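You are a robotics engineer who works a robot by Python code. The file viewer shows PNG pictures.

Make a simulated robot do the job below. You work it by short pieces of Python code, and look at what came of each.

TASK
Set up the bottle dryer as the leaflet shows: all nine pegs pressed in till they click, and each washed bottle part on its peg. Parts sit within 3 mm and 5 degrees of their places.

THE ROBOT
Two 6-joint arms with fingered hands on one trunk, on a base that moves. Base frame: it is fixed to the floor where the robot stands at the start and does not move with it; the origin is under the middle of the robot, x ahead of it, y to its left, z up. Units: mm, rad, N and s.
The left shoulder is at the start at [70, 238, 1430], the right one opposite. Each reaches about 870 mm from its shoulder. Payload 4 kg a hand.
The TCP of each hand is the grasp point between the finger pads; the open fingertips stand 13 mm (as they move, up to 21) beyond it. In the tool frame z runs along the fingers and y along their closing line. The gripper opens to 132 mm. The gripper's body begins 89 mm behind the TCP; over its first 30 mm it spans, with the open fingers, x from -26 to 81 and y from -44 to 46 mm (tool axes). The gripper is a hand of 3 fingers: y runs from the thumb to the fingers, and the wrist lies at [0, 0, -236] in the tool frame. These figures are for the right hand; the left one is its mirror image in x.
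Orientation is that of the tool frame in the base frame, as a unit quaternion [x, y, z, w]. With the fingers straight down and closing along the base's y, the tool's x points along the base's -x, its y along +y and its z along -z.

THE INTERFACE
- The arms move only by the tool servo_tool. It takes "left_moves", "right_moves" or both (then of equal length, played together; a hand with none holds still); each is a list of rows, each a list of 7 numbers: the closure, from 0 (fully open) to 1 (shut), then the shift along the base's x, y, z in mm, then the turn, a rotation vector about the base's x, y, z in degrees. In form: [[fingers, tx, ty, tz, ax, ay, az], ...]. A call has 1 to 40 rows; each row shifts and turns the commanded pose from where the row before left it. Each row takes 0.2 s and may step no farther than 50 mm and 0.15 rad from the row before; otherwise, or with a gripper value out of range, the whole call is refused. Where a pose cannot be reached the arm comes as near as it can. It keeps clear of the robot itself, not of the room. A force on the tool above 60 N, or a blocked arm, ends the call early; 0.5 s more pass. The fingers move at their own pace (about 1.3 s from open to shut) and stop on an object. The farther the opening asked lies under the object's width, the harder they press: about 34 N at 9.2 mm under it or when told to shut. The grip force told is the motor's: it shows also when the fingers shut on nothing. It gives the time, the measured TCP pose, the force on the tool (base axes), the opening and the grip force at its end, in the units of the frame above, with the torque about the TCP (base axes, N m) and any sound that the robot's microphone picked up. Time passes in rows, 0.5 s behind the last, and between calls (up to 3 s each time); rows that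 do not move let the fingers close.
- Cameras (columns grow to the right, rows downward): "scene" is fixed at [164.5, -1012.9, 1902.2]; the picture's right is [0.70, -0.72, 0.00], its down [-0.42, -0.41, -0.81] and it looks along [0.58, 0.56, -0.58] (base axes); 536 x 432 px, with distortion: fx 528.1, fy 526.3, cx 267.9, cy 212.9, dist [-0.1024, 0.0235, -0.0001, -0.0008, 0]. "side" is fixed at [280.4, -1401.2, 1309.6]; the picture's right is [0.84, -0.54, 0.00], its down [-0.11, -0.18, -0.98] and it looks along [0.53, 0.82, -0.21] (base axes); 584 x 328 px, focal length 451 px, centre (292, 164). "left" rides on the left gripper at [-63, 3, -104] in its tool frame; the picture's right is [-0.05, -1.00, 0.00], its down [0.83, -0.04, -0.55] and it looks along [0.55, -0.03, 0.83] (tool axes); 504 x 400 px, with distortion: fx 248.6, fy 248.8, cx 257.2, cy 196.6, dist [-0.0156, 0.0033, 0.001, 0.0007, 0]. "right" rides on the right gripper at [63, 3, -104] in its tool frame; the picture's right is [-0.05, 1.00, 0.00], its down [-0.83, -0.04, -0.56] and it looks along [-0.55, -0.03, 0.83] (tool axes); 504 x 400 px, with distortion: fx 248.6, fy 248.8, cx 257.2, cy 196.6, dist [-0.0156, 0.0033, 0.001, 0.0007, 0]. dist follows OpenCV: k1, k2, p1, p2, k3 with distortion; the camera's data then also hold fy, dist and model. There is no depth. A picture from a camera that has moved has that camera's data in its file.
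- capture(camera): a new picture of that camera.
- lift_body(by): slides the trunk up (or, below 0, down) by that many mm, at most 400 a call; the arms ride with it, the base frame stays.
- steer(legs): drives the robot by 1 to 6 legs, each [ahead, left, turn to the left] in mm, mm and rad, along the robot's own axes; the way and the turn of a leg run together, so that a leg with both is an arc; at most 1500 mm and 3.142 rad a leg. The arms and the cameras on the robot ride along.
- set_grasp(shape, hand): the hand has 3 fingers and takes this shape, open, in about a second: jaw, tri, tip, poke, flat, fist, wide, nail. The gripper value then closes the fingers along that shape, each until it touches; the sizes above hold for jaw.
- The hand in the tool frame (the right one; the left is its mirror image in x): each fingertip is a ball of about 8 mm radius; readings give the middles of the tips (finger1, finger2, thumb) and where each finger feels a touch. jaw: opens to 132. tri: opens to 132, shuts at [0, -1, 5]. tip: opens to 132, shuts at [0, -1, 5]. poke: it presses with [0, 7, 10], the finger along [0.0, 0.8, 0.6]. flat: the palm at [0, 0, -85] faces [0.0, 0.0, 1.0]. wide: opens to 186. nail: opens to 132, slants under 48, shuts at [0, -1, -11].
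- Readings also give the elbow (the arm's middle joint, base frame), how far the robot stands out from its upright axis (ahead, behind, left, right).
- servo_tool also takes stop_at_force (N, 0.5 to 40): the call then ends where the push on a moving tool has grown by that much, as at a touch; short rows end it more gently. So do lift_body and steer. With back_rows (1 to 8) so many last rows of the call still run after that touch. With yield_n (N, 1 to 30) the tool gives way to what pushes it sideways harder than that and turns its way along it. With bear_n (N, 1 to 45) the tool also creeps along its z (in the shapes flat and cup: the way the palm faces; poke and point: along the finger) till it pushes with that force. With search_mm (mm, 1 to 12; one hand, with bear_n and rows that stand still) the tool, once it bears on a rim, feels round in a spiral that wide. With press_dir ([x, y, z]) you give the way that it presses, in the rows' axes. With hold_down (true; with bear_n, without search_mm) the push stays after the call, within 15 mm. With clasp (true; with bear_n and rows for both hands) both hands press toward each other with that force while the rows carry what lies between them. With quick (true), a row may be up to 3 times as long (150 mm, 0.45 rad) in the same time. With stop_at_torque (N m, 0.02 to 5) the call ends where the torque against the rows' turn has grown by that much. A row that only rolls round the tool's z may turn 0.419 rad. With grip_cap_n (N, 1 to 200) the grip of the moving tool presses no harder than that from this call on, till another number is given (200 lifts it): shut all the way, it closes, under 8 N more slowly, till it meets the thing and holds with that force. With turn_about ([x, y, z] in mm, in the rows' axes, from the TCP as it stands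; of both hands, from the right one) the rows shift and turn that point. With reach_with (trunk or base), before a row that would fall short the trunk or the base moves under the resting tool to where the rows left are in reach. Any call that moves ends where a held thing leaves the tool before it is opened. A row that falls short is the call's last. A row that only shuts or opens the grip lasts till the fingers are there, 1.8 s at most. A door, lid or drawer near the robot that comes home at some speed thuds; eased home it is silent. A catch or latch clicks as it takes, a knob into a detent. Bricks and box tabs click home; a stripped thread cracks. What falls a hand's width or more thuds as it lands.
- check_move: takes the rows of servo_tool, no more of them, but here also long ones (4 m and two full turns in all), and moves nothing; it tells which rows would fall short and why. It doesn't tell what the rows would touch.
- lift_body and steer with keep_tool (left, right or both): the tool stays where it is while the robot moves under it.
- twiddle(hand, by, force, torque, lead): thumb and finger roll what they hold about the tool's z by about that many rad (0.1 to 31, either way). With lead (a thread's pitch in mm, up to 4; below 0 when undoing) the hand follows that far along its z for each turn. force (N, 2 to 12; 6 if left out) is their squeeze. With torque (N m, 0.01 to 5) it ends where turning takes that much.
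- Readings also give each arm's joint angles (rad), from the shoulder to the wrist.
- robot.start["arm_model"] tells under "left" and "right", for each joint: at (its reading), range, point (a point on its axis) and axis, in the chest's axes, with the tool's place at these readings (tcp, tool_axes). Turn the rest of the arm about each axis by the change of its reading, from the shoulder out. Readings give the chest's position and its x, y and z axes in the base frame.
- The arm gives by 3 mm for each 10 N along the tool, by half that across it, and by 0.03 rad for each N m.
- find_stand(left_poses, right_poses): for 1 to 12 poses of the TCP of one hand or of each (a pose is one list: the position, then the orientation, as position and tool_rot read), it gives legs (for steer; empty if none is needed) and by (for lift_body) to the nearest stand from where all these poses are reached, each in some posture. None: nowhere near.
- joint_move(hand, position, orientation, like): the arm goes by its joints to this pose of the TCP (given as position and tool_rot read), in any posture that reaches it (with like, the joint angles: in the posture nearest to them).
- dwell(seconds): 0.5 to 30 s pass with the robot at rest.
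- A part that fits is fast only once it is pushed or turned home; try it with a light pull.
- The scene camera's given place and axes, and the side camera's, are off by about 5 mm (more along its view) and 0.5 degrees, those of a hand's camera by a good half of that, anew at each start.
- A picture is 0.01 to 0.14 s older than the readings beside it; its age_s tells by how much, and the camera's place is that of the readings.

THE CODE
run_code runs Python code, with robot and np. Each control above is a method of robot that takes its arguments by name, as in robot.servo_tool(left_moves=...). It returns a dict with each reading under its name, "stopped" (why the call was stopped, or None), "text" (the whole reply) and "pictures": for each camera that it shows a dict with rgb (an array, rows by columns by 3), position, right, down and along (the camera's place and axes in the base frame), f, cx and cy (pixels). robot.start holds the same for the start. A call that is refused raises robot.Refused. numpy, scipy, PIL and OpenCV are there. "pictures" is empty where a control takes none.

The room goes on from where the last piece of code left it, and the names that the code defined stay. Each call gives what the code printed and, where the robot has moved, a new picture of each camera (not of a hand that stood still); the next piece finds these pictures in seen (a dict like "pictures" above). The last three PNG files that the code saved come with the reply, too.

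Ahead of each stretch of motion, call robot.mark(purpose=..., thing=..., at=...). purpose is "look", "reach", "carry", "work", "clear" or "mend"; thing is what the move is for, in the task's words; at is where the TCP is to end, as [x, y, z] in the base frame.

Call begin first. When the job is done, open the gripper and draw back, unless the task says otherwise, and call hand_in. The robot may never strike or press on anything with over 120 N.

Request:
begin()

```text
The code runs in /workdir/runs/start0.
time: 0.0
left_position: [403.6, 281.8, 986.0]
left_tool_rot: [0.0, 1.0, -0.001, 0.0]
left_ft_force: [-0.2, -0.2, 0.9]
left_moment: [0.04, 0.01, -0.01]
left_finger_gap: 131.7
left_finger_force: 0.1
left_shape: jaw
left_fingertips: [[-12.6, 73.6, 5.1], [11.8, 74.0, 5.4], [-0.2, -74.7, 4.1]]
left_joint angles: [0.012, 0.208, 0.0, 2.007, 0.229, -2.007, 1.667]
left_elbow: [106.1, 304.9, 1115.8]
right_position: [634.6, -58.1, 1031.0]
right_tool_rot: [0.0, 1.0, 0.0, -0.001]
right_ft_force: [0.3, 0.1, -0.1]
right_moment: [-0.03, 0.01, 0.0]
right_finger_gap: 131.8
right_finger_force: 0.0
right_shape: jaw
right_fingertips: [[11.9, 74.3, 5.3], [-11.8, 74.0, 5.5], [-0.2, -74.9, 3.9]]
right_joint angles: [0.885, -0.321, 0.0, 0.778, -0.202, -1.686, -1.342]
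right_elbow: [325.3, -136.9, 1259.2]
trunk travel left (down, up): [-876.0, 64.0]
robot x, y, heading: [-0.4, 0.5, -0.002]
stands out: [679.0, 235.0, 366.0, 306.0]
chest position: [4.3, 0.9, 1428.7]
chest axes: [[1.0, 0.0, -0.0027], [0.0, 1.0, -0.0007], [0.0027, 0.0007, 1.0]]
at 0 s; pictures: scene, right, left, side
```

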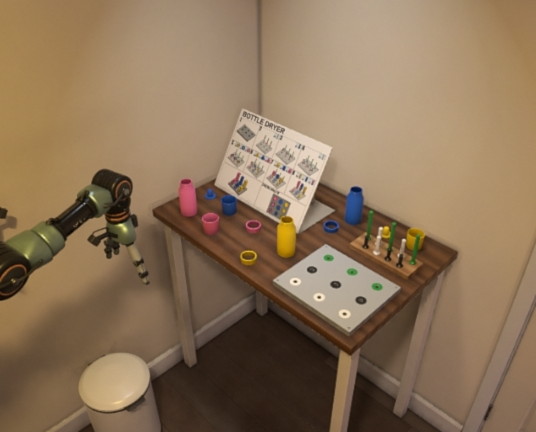

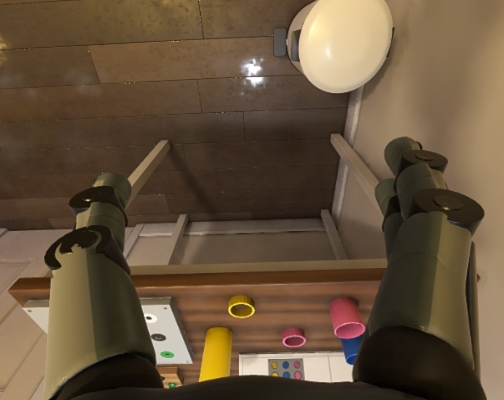

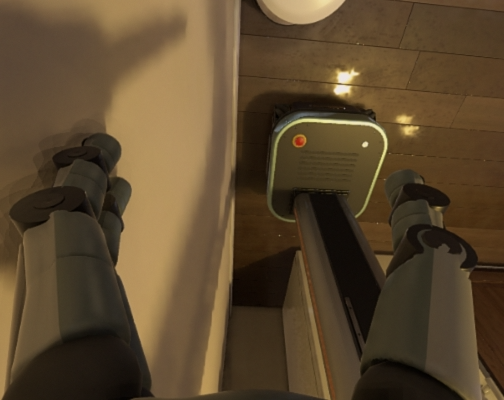

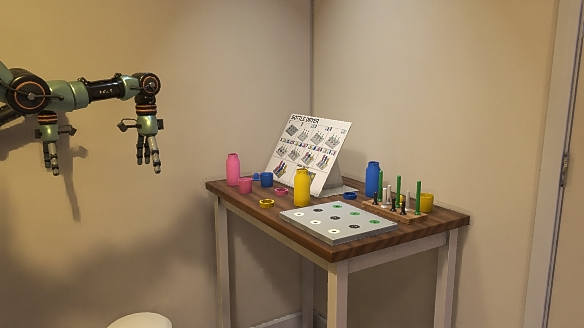

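```python
from PIL import Image
import cv2, json
print(robot.start.keys())
for k,v in robot.start['pictures'].items():
    print(k,{a:(b if a!='rgb' else b.shape) for a,b in v.items()})
print(robot.start['arm_model'])
print(robot.start['text'])
def up(img,box,s,name):
    im=Image.fromarray(img).crop(box); im=im.resize((int(im.width*s),int(im.height*s)),Image.LANCZOS); im.save(name)
P=robot.start['pictures']
up(P['scene']['rgb'],(140,90,470,360),4,'a.png')
up(P['side']['rgb'],(190,100,480,270),4.5,'b.png')
up(P['scene']['rgb'],(205,100,345,230),8,'c.png')
```

```text
dict_keys(['stopped', 'text', 'time', 'left_position', 'left_tool_rot', 'left_ft_force', 'left_moment', 'left_finger_gap', 'left_finger_force', 'left_shape', 'left_fingertips', 'left_joint angles', 'left_elbow', 'right_position', 'right_tool_rot', 'right_ft_force', 'right_moment', 'right_finger_gap', 'right_finger_force', 'right_shape', 'right_fingertips', 'right_joint angles', 'right_elbow', 'trunk travel left (down, up)', 'robot x, y, heading', 'stands out', 'chest position', 'chest axes', 'pictures', 'arm_model'])
scene {'position': array([  164.5, -1012.9,  1902.2]), 'right': array([ 0.6955, -0.7186,  0.    ]), 'down': array([-0.4193, -0.4058, -0.8121]), 'along': array([ 0.5836,  0.5648, -0.5835]), 'f': 528.1, 'cx': 267.9, 'cy': 212.9, 'fy': 526.3, 'dist': array([-1.024e-01,  2.350e-02, -1.000e-04, -8.000e-04,  0.000e+00]), 'model': 'radial', 'age_s': 0.07, 'rgb': (432, 536, 3)}
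right {'position': array([ 571.2,  -54.6, 1133.8]), 'right': array([ 0.0507,  0.9987, -0.0025]), 'down': array([ 0.8314, -0.0408,  0.5543]), 'along': array([ 0.5534, -0.0302, -0.8323]), 'f': 248.6, 'cx': 257.2, 'cy': 196.6, 'fy': 248.8, 'dist': array([-0.0156,  0.0033,  0.001 ,  0.0007,  0.    ]), 'model': 'radial', 'age_s': 0.041, 'rgb': (400, 504, 3)}
left {'position': array([ 467. ,  286.6, 1089.7]), 'right': array([ 0.0519, -0.9987, -0.    ]), 'down': array([-0.8298, -0.0432,  0.5564]), 'along': array([-0.5556, -0.0288, -0.8309]), 'f': 248.6, 'cx': 257.2, 'cy': 196.6, 'fy': 248.8, 'dist': array([-0.0156,  0.0033,  0.001 ,  0.0007,  0.    ]), 'model': 'radial', 'age_s': 0.036, 'rgb': (400, 504, 3)}
side {'position': array([  280.4, -1401.2,  1309.6]), 'right': array([ 0.8403, -0.5421,  0.    ]), 'down': array([-0.1131, -0.1754, -0.978 ]), 'along': array([ 0.5301,  0.8218, -0.2087]), 'f': 450.6, 'cx': 292.0, 'cy': 164.0, 'age_s': 0.065, 'rgb': (328, 584, 3)}
{'left': {'at': [0.01187, 0.207, 0.0, 2.00661, 0.22881, -2.00678, 1.66661], 'range': [[-1.15192, 2.96706], [-0.40143, 2.56563], [0.0, 0.0], [0.03491, 2.51327], [-2.86234, 2.86234], [-2.00713, 2.00713], [-3.00197, 3.00197]], 'point': [[66.2, 166.8, 0.7], [66.2, 236.6, 0.8], [67.5, 256.4, -93.3], [100.7, 302.7, -312.4], [204.6, 299.5, -295.7], [397.7, 280.8, -204.3], [398.0, 280.9, -259.3]], 'axis': [[0.0, -1.0, -0.0007], [0.9999, 0.0, 0.0146], [0.0, 0.0, 0.0], [0.003, -0.9785, -0.2063], [-0.9004, 0.0871, -0.4262], [-0.0957, -0.9954, -0.0012], [-0.0044, -0.0007, 1.0]], 'slides': [False, False, False, False, False, False, False], 'tcp': [398.7, 281.0, -440.6], 'tool_axes': [[-1.0, 0.0, -0.0044], [0.0, 1.0, 0.0007], [0.0044, 0.0007, -1.0]]}, 'right': {'at': [0.88506, -0.32132, 0.0, 0.77911, -0.20281, -1.68581, -1.34216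], 'range': [[-1.15192, 2.96706], [-0.40143, 2.56563], [0.0, 0.0], [0.03491, 2.51327], [-2.86234, 2.86234], [-2.00713, 2.00713], [-3.00197, 3.00197]], 'point': [[66.2, -168.9, 0.5], [66.2, -238.7, 0.4], [136.9, -208.3, -57.1], [321.0, -137.4, -168.2], [420.6, -108.0, -185.3], [628.1, -59.9, -159.8], [628.3, -59.8, -214.8]], 'axis': [[0.0, -1.0, -0.0007], [-0.6311, 0.0006, -0.7757], [0.0, 0.0, 0.0], [0.245, -0.9487, -0.2], [0.9671, 0.2246, 0.1191], [0.2262, -0.9741, -0.0001], [0.0042, 0.0011, -1.0]], 'slides': [False, False, False, False, False, False, False], 'tcp': [629.1, -59.6, -396.1], 'tool_axes': [[-1.0, 0.0004, -0.0042], [0.0004, 1.0, 0.0011], [0.0042, 0.0011, -1.0]]}}
time: 0.0
left_position: [403.6, 281.8, 986.0]
left_tool_rot: [0.0, 1.0, -0.001, 0.0]
left_ft_force: [-0.2, -0.2, 0.9]
left_moment: [0.04, 0.01, -0.01]
left_finger_gap: 131.7
left_finger_force: 0.1
left_shape: jaw
left_fingertips: [[-12.6, 73.6, 5.1], [11.8, 74.0, 5.4], [-0.2, -74.7, 4.1]]
left_joint angles: [0.012, 0.208, 0.0, 2.007, 0.229, -2.007, 1.667]
left_elbow: [106.1, 304.9, 1115.8]
right_position: [634.6, -58.1, 1031.0]
right_tool_rot: [0.0, 1.0, 0.0, -0.001]
right_ft_force: [0.3, 0.1, -0.1]
right_moment: [-0.03, 0.01, 0.0]
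right_finger_gap: 131.8
right_finger_force: 0.0
right_shape: jaw
right_fingertips: [[11.9, 74.3, 5.3], [-11.8, 74.0, 5.5], [-0.2, -74.9, 3.9]]
right_joint angles: [0.885, -0.321, 0.0, 0.778, -0.202, -1.686, -1.342]
right_elbow: [325.3, -136.9, 1259.2]
trunk travel left (down, up): [-876.0, 64.0]
robot x, y, heading: [-0.4, 0.5, -0.002]
stands out: [679.0, 235.0, 366.0, 306.0]
chest position: [4.3, 0.9, 1428.7]
chest axes: [[1.0, 0.0, -0.0027], [0.0, 1.0, -0.0007], [0.0027, 0.0007, 1.0]]
at 0 s; pictures: a.png, b.png, c.png
```

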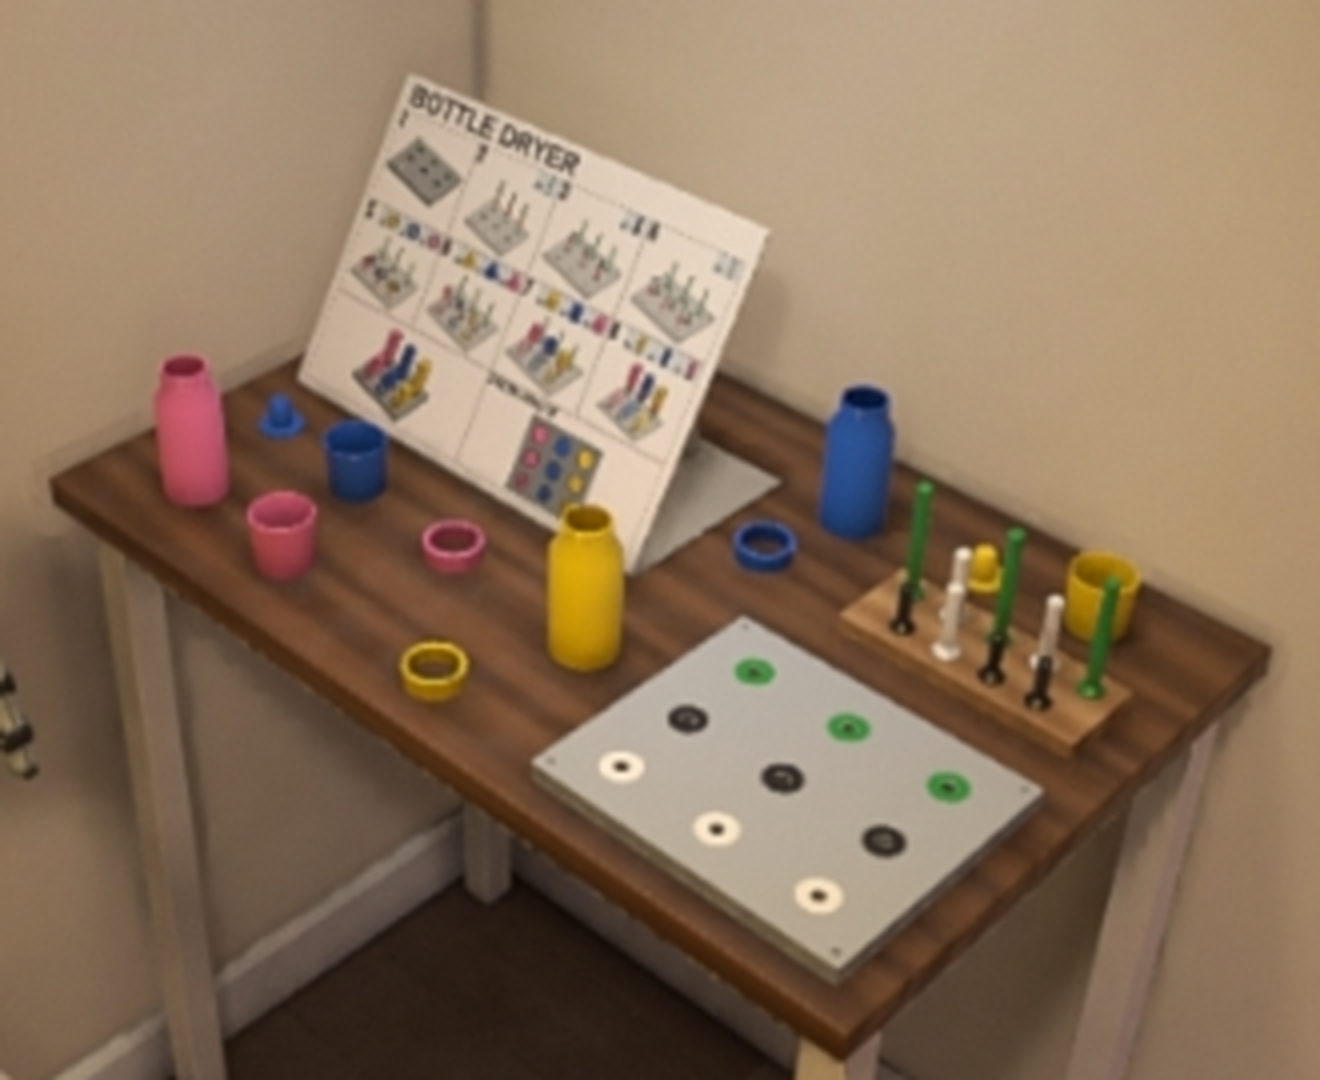

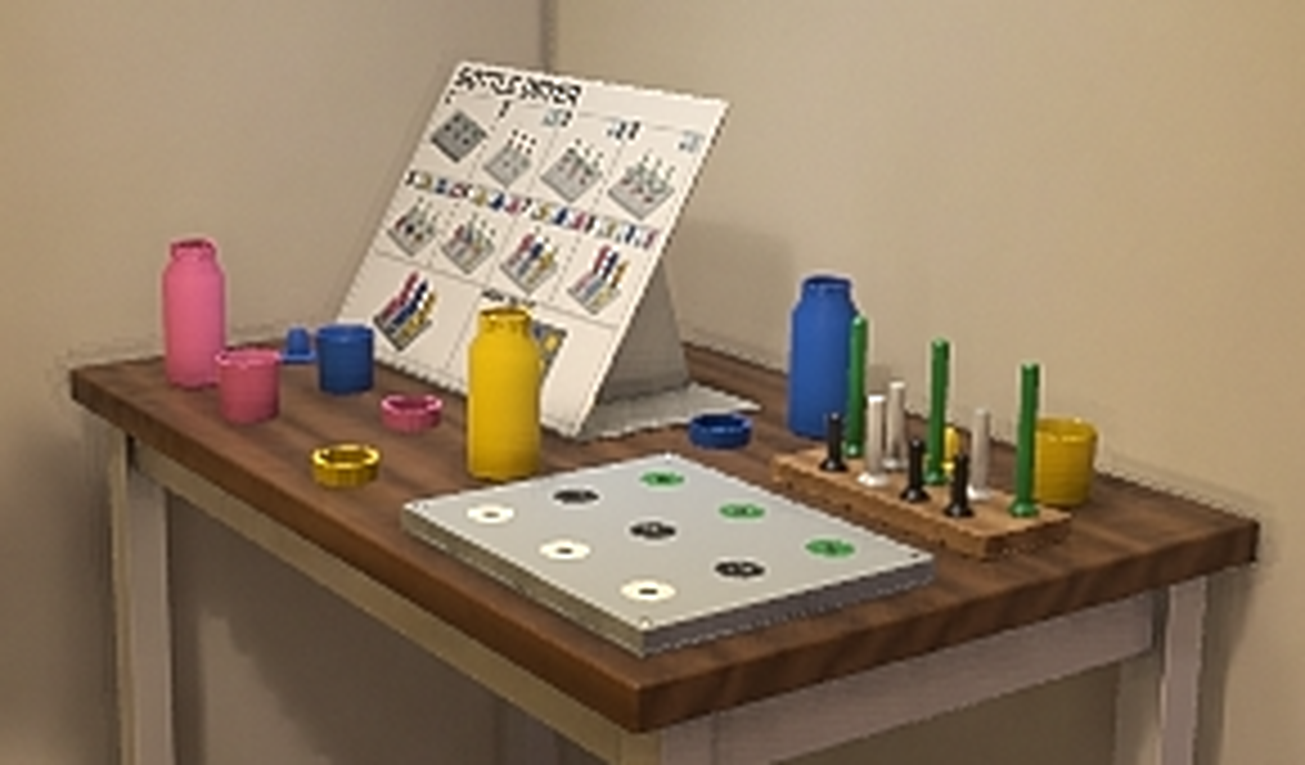

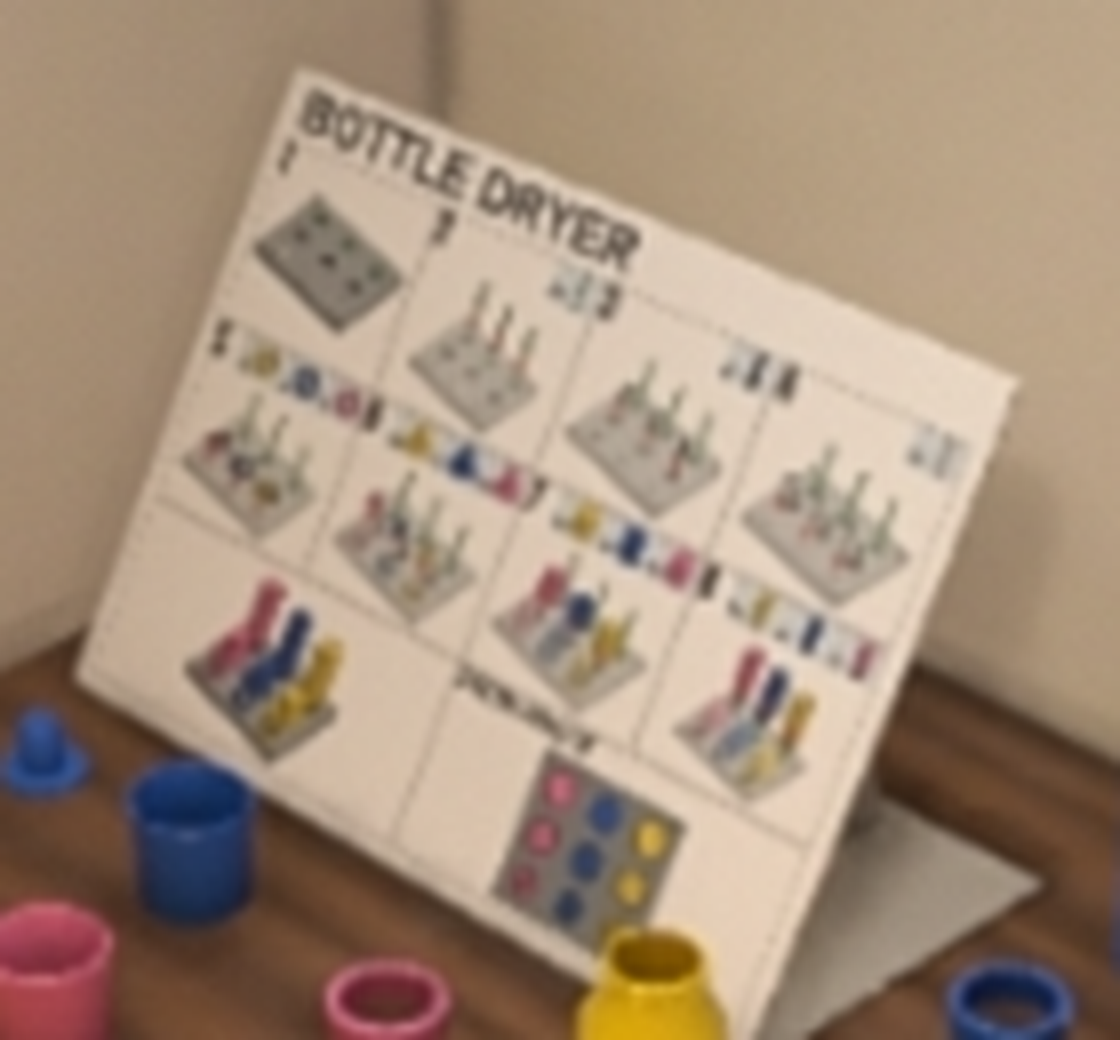

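```python
def ray(c,u,v):
    fx=c['f']; fy=c.get('fy',fx); d=c.get('dist',None)
    K=np.array([[fx,0,c['cx']],[0,fy,c['cy']],[0,0,1.]])
    if d is None: d=np.zeros(5)
    p=cv2.undistortPoints(np.array([[[u,v]]],float),K,np.array(d,float))[0,0]
    r=np.array(c['right'])*p[0]+np.array(c['down'])*p[1]+np.array(c['along'])
    return np.array(c['position'],float),r/np.linalg.norm(r)
def proj(c,X):
    X=np.atleast_2d(np.array(X,float))-c['position']
    x=X@c['right']/(X@c['along']); y=X@c['down']/(X@c['along'])
    d=c.get('dist',None)
    if d is not None:
        k1,k2,p1,p2,k3=d; r2=x*x+y*y; k=1+k1*r2+k2*r2**2+k3*r2**3
        x,y=x*k+2*p1*x*y+p2*(r2+2*x*x), y*k+p1*(r2+2*y*y)+2*p2*x*y
    return np.stack([x*c['f']+c['cx'],y*c.get('fy',c['f'])+c['cy']],1)
def onz(c,u,v,z):
    o,r=ray(c,u,v); return o+r*(z-o[2])/r[2]
def tri(obs):
    A=np.zeros((3,3)); b=np.zeros(3); R=[]
    for c,u,v in obs:
        o,r=ray(c,u,v); M=np.eye(3)-np.outer(r,r); A+=M; b+=M@o; R.append((o,M))
    X=np.linalg.solve(A,b)
    return X,[float(np.linalg.norm(M@(X-o))) for o,M in R]
def avg(cam,n=8):
    L=[]
    for i in range(n):
        r=robot.capture(camera=cam); c=r['pictures'][cam]; L.append(c['rgb'].astype(float))
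    c=dict(c); c['rgb']=np.clip(np.mean(L,0)+.5,0,255).astype(np.uint8); return c
np.set_printoptions(precision=1,suppress=True)
S0=avg('scene'); D0=avg('side')
A=lambda x,y:(S0,140+x/4-.5,90+y/4-.5)
B=lambda x,y:(D0,190+x/4.5-.5,100+y/4.5-.5)
pts={'tab near R':((848,1030),(637,692)),'tab near L':((52,483),(70,370)),'tab far R':((1270,651),(1260,520)),
'tray nR':((838,968),(644,632)),'tray nL':((532,763),(402,507)),'tray fL':((744,617),(668,454)),'tray fR':((1042,791),(934,557)),
'wL':((621,766),(490,514)),'wM':((716,829),(565,550)),'wR':((818,895),(648,591)),
'kL':((688,718),(575,496)),'kM':((782,778),(653,529)),'kR':((883,841),(739,568)),
'gL':((754,671),(662,479)),'gM':((848,727),(742,511)),'gR':((948,787),(830,548)),
'botP top':((184,366),(193,243)),'botY top':((589,518),(505,313)),'botB top':((866,398),(828,281)),
'capP top':((282,512),(248,355)),'capB top':((356,437),(345,330)),'capY top':((1103,572),(1064,427)),
'ringP':((454,539),(411,403)),'ringY':((434,662),(345,457)),'ringB':((765,540),(720,423)),
'teatB top':((281,396),(297,329)),'teatY top':((986,546),(950,425)),
'g1':((925,486),(858,316)),'g2':((1016,533),(940,342)),'g3':((1113,581),(1030,366)),
'w1':((962,551),(896,383)),'w2':((955,586),(876,397)),'w3':((1055,600),(982,410)),
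'k1':((907,585),(835,413)),'k2':((998,636),(917,440)),'k3':((1045,660),(961,453)),
'leaf TL':((409,73),(458,60)),'leaf TR':((769,232),(729,101)),'leaf BR':((635,572),(577,437))}
T0={}
for k,(a,b) in pts.items():
    X,e=tri([A(*a),B(*b)]); T0[k]=X; print(k,X,np.round(e,1))
up(S0['rgb'],(140,150,300,280),8,'a.png')
up(S0['rgb'],(310,170,470,300),8,'b.png')
up(D0['rgb'],(330,150,450,240),10,'c.png')
```

```text
tab near R [ 945.1 -553.5  848.6] [0.2 0.2]
tab near L [951.8 301.3 851.5] [1.7 1.7]
tab far R [1469.3 -573.1  859.3] [3.4 3.4]
tray nR [ 967.6 -527.8  870.3] [1.9 1.9]
tray nL [ 970.9 -252.5  869.8] [1.5 1.5]
tray fL [1201.1 -258.6  872.5] [0.6 0.6]
tray fR [1194.4 -535.   874.6] [1.7 1.7]
wL [1011.7 -301.1  870.9] [1.5 1.5]
wM [1009.5 -391.   871.9] [2. 2.]
wR [1007.9 -480.1  872.3] [1.7 1.7]
kL [1082.3 -303.   872.2] [1.1 1.1]
kM [1079.4 -393.4  873.9] [2.1 2.1]
kR [1077.7 -482.5  874. ] [2. 2.]
gL [1157.9 -304.4  871.9] [1.6 1.6]
gM [1155.8 -394.1  872.9] [1.9 1.9]
gR [1153.4 -483.6  873.2] [1.8 1.8]
botP top [1032.6  203.1  976.9] [1.2 1.2]
botY top [1106.8 -179.2  977.2] [0.6 0.6]
botB top [1380.9 -231.2  979.3] [1.5 1.5]
capP top [1015.8   67.2  905.7] [1.3 1.3]
capB top [1129.4  104.   905.5] [1.1 1.1]
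capY top [1407.2 -450.7  906.4] [3.4 3.4]
ringP [1118.8  -23.2  870.1] [1.1 1.1]
ringY [1001.2 -120.6  867.7] [1. 1.]
ringB [1295.1 -205.6  869.2] [1.4 1.4]
teatB top [1149.9  228.5  880. ] [0.4 0.4]
teatY top [1395.7 -352.4  886.4] [3.1 3.1]
g1 [1313.  -336.3  979.1] [1.5 1.5]
g2 [1314.5 -417.3  975.7] [1.3 1.3]
g3 [1313.4 -500.3  976.2] [1.1 1.1]
w1 [1315.7 -374.9  936.2] [1.7 1.7]
w2 [1275.7 -395.7  936.3] [1.7 1.7]
w3 [1314.5 -458.7  935.5] [1.8 1.8]
k1 [1275.8 -355.   915. ] [1.7 1.7]
k2 [1271.8 -440.2  916.1] [2.1 2.1]
k3 [1271.4 -481.1  917.1] [2.2 2.2]
leaf TL [1348.   260.9 1116.7] [0.7 0.7]
leaf TR [1338.6 -153.8 1117.8] [1.8 1.8]
leaf BR [1196.8 -149.8  860.1] [0.1 0.1]
at 0 s; pictures: a.png, b.png, c.png
```

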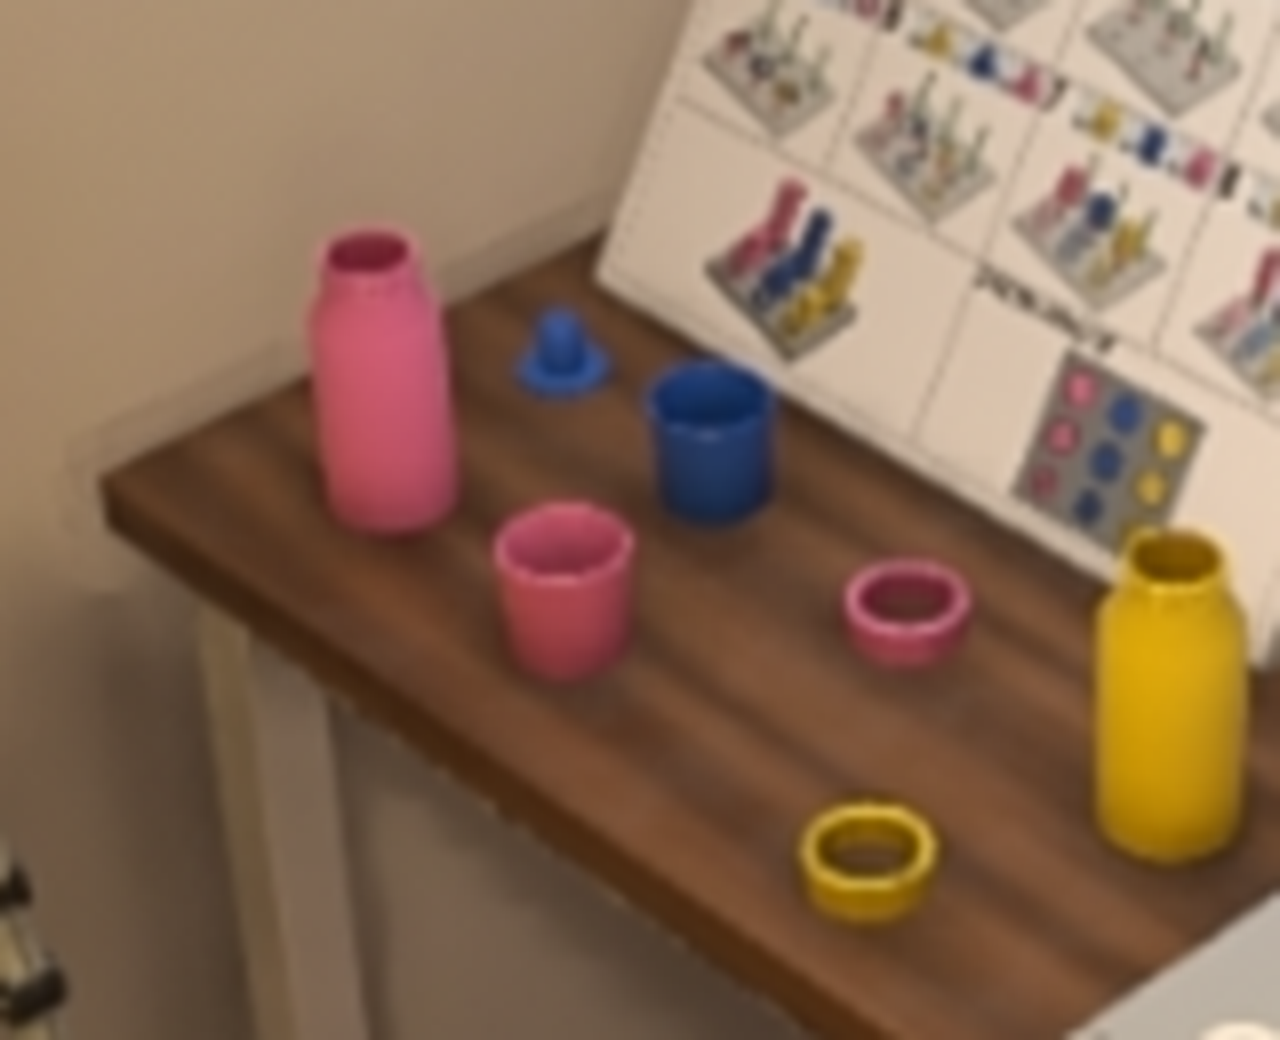

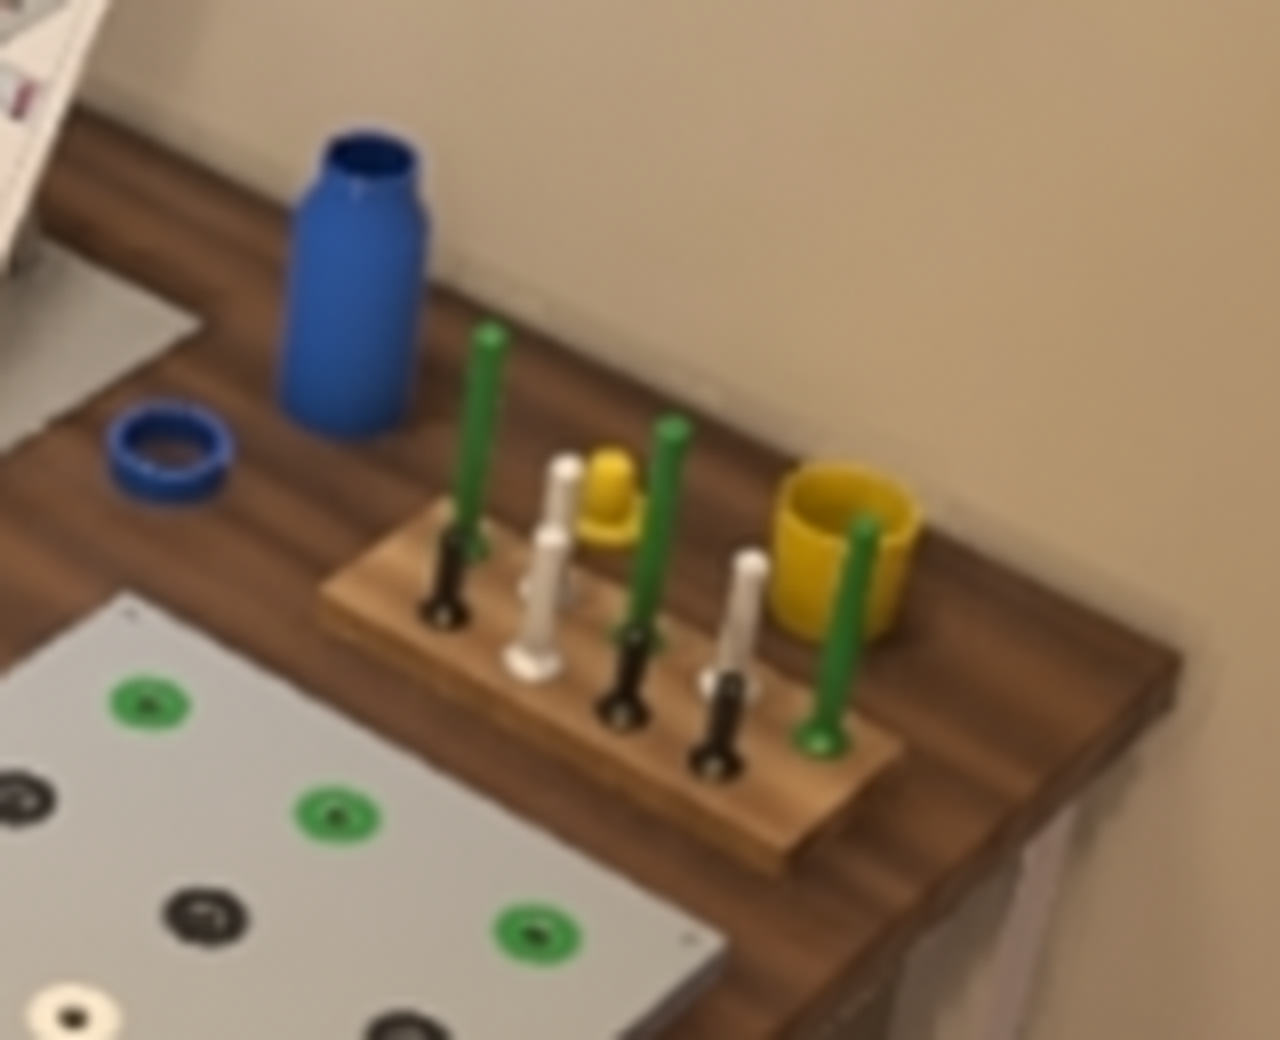

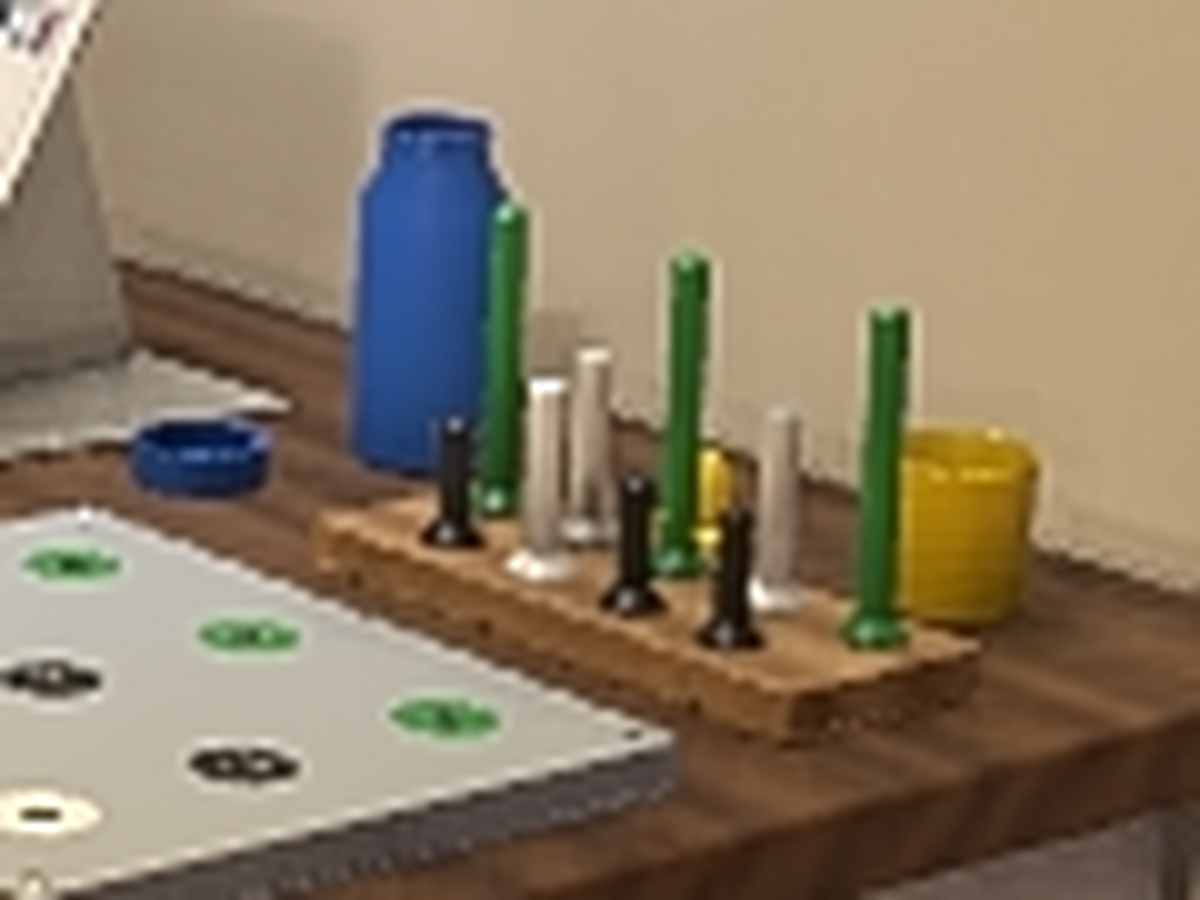

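```python
R0=avg('right'); L0=avg('left')
up(np.ascontiguousarray(R0['rgb'][::-1,::-1]),(80,0,504,170),3.2,'a.png')
up(S0['rgb'],(0,0,536,432),2.2,'b.png')
up(D0['rgb'],(200,110,370,230),8,'c.png')
for n,(u,v) in {'bin top':(115,380)}.items():
    print(n,tri([(S0,115,378),(R0,345,45)]))
# walls
for u,v in [(262,310),(200,340),(150,365),(60,425),(330,350),(400,390),(450,425)]:
    print(u,v,onz(S0,u,v,0))
for u,v in [(240,0),(236,200),(232,300),(290,310),(300,250)]:
    print('L',u,v,onz(L0,u,v,0))
for u,v in [(355,100),(335,215),(170,220),(20,235),(163,142),(336,136),(183,216),(325,210)]:
    print('R',u,v,onz(R0,u,v,0))
```

```text
bin top (array([613. , 177.7, 352. ]), [1.7035897809340363, 1.7035897809341742])
262 310 [1455.8  277.2    0. ]
200 340 [1118.   348.7    0. ]
150 365 [867.4 396.2   0. ]
60 425 [426. 407.   0.]
330 350 [1491.6 -122.8    0. ]
400 390 [1526.6 -477.8    0. ]
450 425 [1521.4 -721.7    0. ]
L 240 0 [555.7 351.5   0. ]
L 236 200 [-289.2  360.5    0. ]
L 232 300 [-1180.9   386.2     0. ]
L 290 310 [-1285.3   -54.2     0. ]
L 300 250 [-643.1  -35.1    0. ]
R 355 100 [840.  356.1   0. ]
R 335 215 [1474.   345.6    0. ]
R 170 220 [1464.3 -615.1    0. ]
R 20 235 [ 1537.  -1583.1     0. ]
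R 163 142 [ 988.3 -531.7    0. ]
R 336 136 [1000.1  293.1    0. ]
R 183 216 [1438.6 -532.2    0. ]
R 325 210 [1435.1  284.4    0. ]
at 0 s; pictures: a.png, b.png, c.png
```

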